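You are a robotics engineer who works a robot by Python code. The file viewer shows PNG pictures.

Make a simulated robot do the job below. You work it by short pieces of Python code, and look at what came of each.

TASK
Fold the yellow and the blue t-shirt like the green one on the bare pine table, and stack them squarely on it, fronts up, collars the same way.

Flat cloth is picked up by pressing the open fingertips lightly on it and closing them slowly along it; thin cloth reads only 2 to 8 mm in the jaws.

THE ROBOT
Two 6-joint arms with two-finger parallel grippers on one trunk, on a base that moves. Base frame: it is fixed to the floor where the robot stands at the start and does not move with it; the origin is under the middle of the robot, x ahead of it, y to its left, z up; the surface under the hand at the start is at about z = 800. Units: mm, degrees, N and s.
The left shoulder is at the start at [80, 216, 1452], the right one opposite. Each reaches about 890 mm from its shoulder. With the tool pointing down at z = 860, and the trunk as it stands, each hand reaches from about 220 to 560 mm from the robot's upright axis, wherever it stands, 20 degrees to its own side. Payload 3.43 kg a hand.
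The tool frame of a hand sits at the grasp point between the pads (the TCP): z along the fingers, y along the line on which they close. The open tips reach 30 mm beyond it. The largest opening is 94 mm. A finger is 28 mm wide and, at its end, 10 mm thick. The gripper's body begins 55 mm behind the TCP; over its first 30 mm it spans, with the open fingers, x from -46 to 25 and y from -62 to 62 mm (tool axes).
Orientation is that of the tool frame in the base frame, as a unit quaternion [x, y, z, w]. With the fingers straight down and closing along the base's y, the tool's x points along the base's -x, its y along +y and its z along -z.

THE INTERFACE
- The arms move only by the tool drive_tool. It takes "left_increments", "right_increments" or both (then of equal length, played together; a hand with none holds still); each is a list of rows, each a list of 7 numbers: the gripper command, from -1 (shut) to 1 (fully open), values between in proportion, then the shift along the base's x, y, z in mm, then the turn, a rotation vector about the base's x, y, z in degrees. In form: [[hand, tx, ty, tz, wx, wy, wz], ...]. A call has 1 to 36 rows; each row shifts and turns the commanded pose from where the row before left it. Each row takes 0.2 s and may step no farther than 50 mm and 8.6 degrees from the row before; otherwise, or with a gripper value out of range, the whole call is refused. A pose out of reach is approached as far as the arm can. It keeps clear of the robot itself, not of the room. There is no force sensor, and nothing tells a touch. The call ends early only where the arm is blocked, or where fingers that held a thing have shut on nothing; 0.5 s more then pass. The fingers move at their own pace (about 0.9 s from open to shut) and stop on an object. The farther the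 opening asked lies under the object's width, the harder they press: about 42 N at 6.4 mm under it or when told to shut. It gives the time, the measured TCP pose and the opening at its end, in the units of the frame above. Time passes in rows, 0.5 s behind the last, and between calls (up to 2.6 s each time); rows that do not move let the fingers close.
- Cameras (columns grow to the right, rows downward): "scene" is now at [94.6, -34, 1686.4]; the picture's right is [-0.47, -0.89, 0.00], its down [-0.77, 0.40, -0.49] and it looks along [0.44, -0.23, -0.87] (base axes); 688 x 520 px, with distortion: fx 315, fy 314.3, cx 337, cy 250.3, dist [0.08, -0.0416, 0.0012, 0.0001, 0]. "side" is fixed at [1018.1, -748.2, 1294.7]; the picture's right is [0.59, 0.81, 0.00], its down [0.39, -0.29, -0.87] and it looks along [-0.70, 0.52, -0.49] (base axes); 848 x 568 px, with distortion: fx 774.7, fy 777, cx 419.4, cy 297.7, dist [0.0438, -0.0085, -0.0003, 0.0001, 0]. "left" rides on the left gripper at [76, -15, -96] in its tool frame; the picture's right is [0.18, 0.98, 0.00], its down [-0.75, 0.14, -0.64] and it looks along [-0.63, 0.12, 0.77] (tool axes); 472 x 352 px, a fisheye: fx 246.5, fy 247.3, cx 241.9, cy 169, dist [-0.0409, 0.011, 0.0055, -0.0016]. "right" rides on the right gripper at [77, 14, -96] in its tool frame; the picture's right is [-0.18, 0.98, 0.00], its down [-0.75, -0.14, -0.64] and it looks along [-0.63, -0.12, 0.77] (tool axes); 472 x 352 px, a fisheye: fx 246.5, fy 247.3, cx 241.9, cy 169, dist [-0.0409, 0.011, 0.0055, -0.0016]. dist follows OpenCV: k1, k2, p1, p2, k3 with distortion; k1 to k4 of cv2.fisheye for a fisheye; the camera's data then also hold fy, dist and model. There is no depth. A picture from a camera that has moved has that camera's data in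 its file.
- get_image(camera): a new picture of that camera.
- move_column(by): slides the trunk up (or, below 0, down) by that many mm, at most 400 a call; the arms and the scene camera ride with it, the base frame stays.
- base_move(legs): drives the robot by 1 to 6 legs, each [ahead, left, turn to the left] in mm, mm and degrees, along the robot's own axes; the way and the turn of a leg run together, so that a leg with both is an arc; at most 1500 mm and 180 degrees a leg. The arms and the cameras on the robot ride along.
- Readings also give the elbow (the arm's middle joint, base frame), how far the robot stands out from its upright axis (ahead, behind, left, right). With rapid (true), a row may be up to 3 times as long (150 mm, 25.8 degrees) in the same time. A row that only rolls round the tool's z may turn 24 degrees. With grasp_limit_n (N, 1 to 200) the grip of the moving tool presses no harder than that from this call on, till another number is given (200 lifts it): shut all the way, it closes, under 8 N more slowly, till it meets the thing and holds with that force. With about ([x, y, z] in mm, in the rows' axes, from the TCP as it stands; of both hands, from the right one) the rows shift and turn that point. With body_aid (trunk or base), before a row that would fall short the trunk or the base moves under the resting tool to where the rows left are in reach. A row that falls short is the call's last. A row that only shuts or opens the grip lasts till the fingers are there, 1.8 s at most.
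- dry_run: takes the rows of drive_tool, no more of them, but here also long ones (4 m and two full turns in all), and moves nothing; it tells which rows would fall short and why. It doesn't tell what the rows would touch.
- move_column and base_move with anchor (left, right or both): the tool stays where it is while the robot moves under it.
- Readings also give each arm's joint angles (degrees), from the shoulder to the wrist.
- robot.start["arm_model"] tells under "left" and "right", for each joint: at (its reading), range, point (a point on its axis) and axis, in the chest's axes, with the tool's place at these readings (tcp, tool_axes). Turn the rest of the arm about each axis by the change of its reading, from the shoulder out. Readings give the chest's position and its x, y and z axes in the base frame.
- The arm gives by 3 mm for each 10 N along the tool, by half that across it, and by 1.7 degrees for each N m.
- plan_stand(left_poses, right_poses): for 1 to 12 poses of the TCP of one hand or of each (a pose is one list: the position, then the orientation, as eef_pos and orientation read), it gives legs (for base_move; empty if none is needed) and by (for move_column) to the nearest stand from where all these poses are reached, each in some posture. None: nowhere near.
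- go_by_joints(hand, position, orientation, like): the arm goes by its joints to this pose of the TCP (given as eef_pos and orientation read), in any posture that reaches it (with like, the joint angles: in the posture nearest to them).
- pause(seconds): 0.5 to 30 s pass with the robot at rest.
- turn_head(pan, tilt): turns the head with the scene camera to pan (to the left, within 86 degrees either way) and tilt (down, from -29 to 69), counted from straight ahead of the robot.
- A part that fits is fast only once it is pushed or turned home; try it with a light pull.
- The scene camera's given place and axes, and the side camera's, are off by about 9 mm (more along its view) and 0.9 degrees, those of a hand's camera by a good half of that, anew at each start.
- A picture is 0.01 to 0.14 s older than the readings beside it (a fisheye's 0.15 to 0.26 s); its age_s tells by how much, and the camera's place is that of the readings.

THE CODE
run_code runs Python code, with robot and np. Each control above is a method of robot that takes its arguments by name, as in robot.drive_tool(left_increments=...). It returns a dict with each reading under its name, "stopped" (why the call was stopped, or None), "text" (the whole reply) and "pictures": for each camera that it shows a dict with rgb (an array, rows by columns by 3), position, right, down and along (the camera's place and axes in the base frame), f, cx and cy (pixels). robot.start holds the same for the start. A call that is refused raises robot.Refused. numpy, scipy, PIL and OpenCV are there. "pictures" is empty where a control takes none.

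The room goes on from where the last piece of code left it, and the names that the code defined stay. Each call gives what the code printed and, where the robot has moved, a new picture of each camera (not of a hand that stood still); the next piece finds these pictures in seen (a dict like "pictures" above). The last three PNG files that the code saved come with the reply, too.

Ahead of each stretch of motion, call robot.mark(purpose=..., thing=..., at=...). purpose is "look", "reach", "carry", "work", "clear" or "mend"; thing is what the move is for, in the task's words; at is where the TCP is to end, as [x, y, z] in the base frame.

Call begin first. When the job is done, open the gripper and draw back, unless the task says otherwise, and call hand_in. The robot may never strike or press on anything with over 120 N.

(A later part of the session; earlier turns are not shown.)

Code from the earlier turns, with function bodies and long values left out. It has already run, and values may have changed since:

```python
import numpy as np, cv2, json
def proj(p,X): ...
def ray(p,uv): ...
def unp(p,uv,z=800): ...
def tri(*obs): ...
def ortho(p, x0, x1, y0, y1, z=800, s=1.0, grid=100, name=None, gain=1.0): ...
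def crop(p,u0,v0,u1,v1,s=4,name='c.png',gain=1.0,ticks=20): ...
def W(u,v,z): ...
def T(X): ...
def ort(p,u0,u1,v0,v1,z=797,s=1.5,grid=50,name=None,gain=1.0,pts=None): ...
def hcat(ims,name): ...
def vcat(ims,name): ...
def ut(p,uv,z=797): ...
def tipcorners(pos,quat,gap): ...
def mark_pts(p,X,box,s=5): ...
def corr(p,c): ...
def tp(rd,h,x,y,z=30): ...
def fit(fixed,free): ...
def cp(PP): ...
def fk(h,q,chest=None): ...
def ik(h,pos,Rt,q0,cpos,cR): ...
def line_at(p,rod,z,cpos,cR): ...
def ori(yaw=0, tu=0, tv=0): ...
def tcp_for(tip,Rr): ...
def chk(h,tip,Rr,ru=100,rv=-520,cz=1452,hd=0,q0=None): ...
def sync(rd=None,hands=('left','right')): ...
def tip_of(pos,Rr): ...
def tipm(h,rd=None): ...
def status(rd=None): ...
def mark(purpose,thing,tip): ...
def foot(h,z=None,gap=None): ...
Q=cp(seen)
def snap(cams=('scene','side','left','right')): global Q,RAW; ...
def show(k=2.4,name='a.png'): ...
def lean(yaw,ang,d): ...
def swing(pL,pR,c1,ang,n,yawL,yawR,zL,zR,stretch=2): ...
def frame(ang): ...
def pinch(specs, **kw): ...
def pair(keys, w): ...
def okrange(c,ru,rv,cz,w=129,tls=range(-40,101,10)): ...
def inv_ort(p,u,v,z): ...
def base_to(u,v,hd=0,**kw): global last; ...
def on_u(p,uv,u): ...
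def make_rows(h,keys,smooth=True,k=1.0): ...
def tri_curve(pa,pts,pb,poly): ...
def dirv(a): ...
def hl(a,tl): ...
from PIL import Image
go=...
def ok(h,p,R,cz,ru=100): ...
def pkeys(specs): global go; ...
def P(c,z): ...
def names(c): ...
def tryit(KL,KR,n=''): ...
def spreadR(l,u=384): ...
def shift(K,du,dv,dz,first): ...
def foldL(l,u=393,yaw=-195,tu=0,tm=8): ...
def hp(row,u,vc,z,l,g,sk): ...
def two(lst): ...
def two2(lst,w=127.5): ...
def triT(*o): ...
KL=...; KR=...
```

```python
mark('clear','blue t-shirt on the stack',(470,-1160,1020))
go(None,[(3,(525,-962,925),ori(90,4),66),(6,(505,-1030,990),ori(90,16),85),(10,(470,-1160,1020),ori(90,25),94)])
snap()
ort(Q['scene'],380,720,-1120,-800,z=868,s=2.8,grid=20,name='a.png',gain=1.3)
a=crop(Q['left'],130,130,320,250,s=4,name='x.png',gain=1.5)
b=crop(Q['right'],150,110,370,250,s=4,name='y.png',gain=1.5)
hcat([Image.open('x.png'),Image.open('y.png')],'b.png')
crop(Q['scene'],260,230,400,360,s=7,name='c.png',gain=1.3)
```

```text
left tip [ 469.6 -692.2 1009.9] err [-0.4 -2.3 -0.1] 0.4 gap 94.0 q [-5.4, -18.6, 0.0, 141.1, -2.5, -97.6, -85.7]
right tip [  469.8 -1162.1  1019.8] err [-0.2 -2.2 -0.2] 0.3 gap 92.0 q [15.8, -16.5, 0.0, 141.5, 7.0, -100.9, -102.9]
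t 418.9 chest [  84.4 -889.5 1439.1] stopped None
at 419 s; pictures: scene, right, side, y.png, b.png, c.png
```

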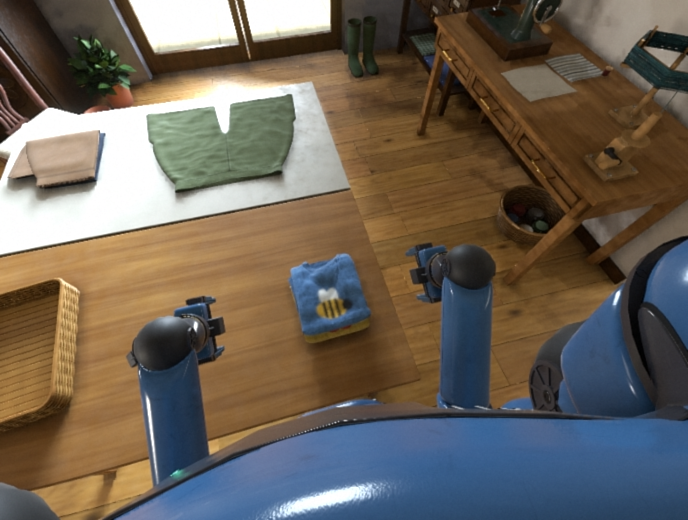

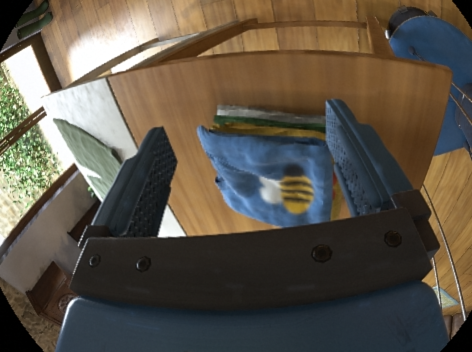

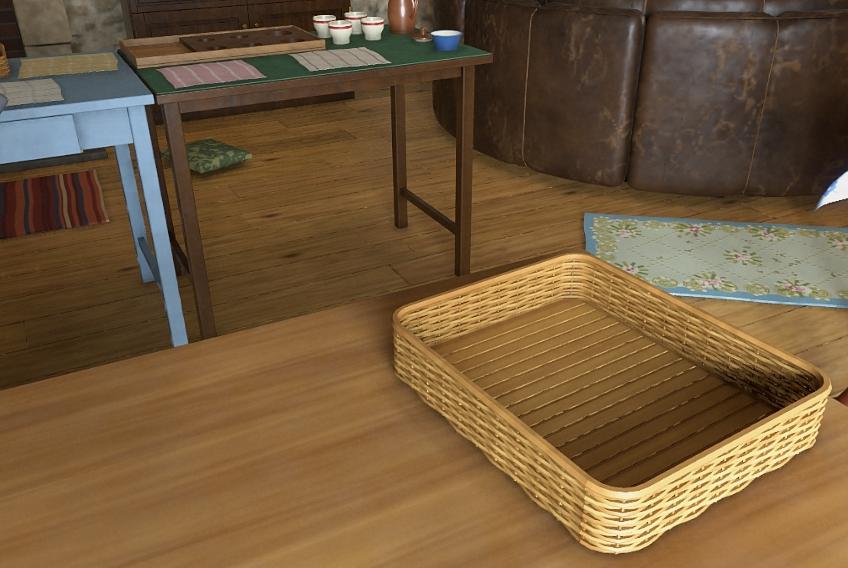

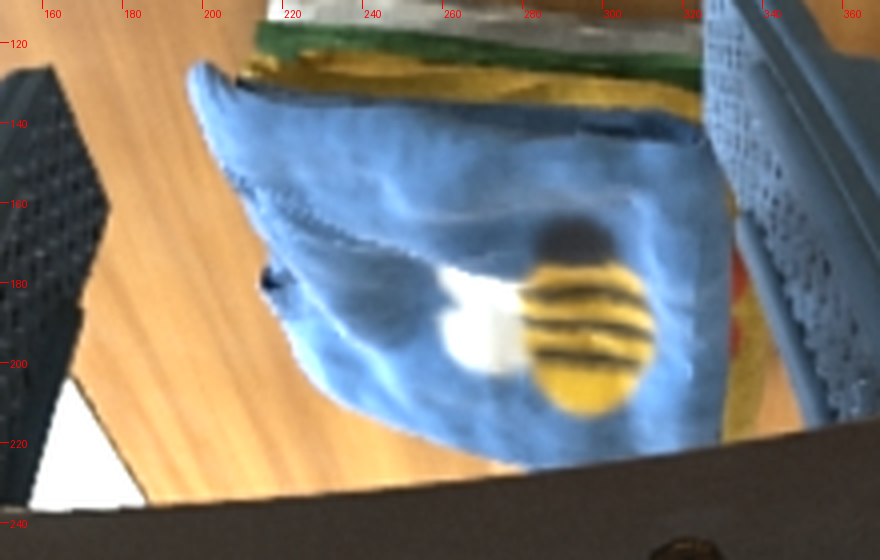

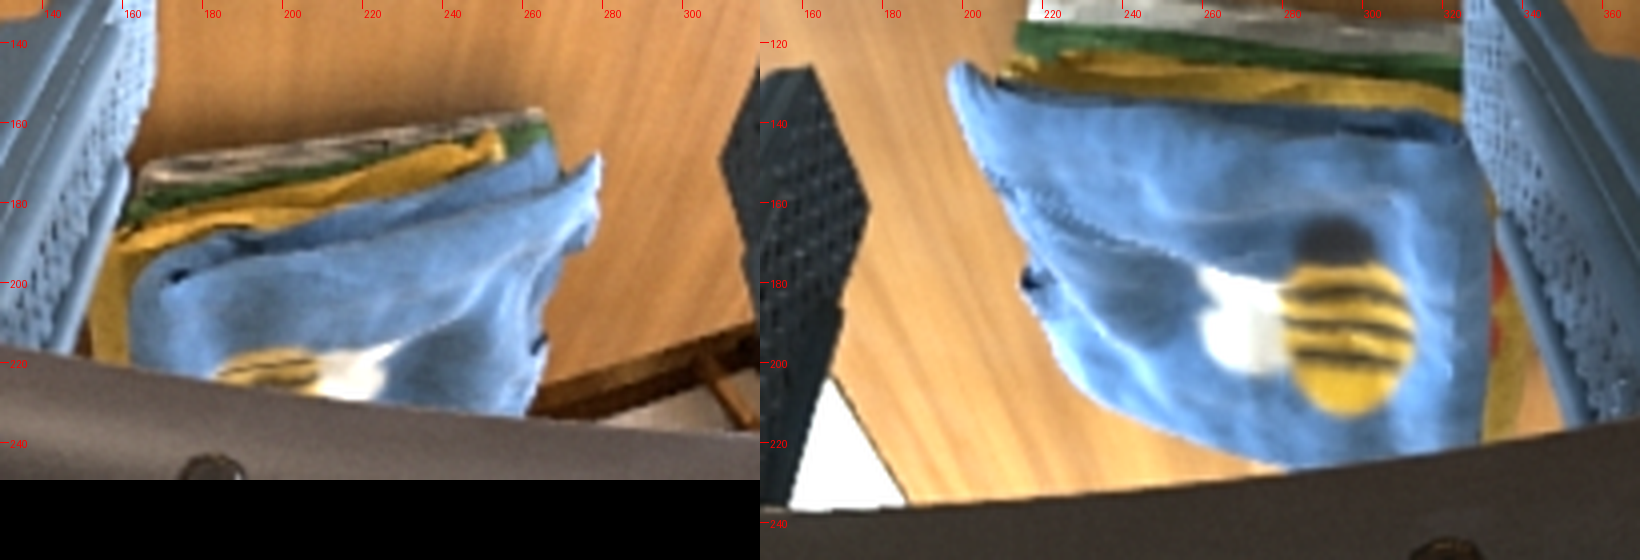

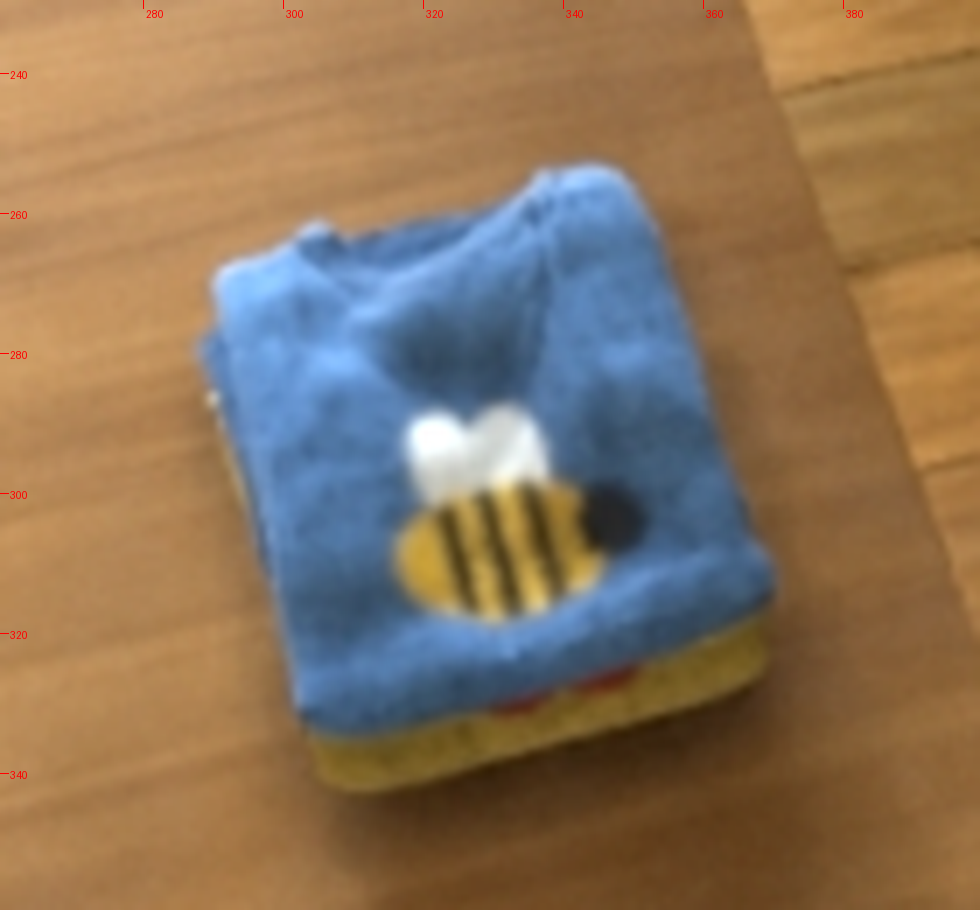

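```python
snap()
a=ort(Q['scene'],390,700,-1090,-830,z=868,s=2.8,grid=20,gain=1.3,pts=[(437,-873,868),(437,-1051,868),(660,-868,868),(660,-1046,868)])
b=ort(Q['scene'],390,700,-1090,-830,z=850,s=2.8,grid=20,gain=1.3)
hcat([a,b],'a.png')
```

```text
at 419 s; pictures: a.png
```

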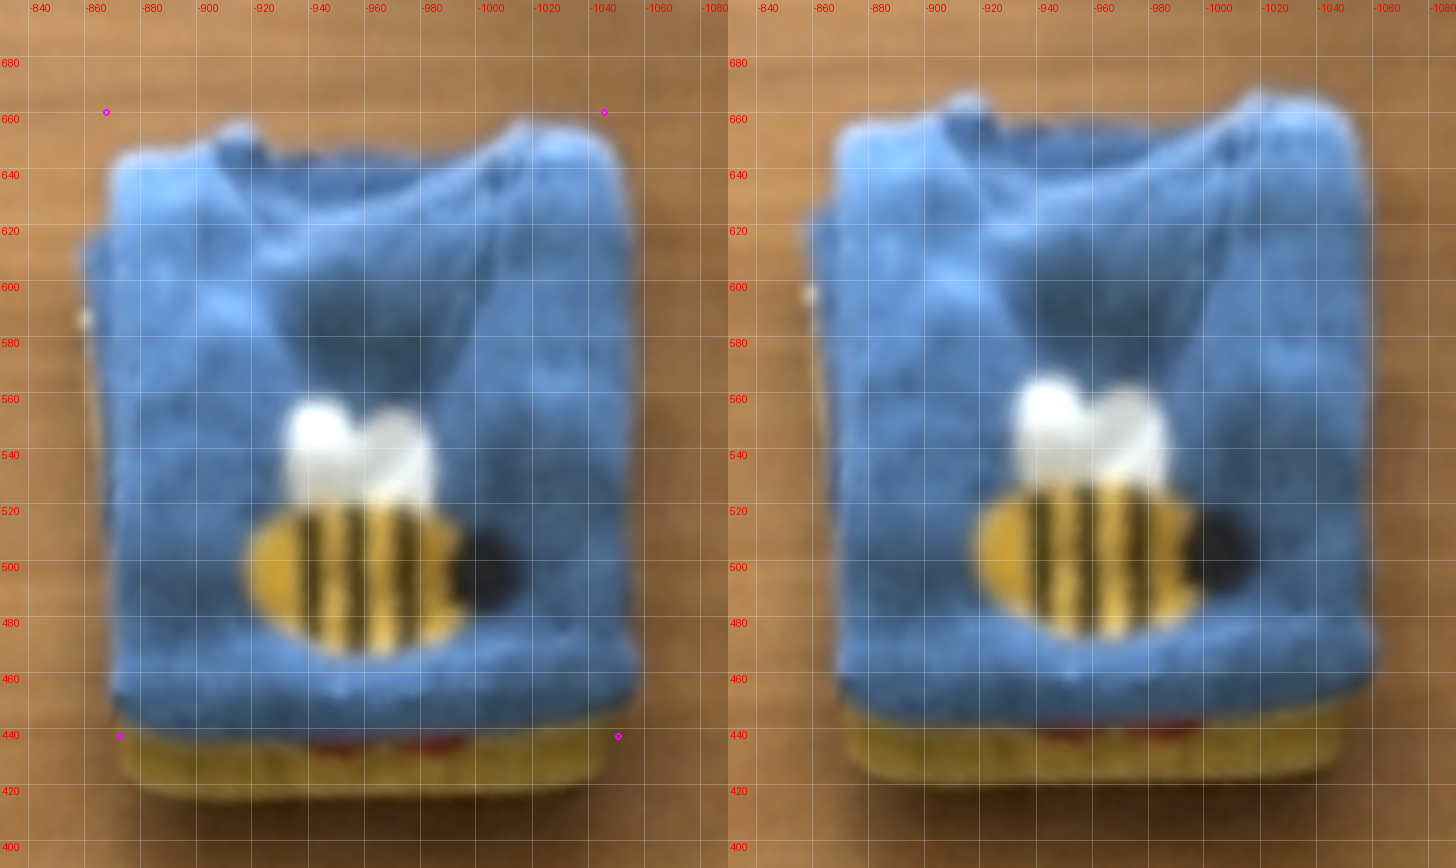

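Request:
hand_in()

```text
Handed in.
```

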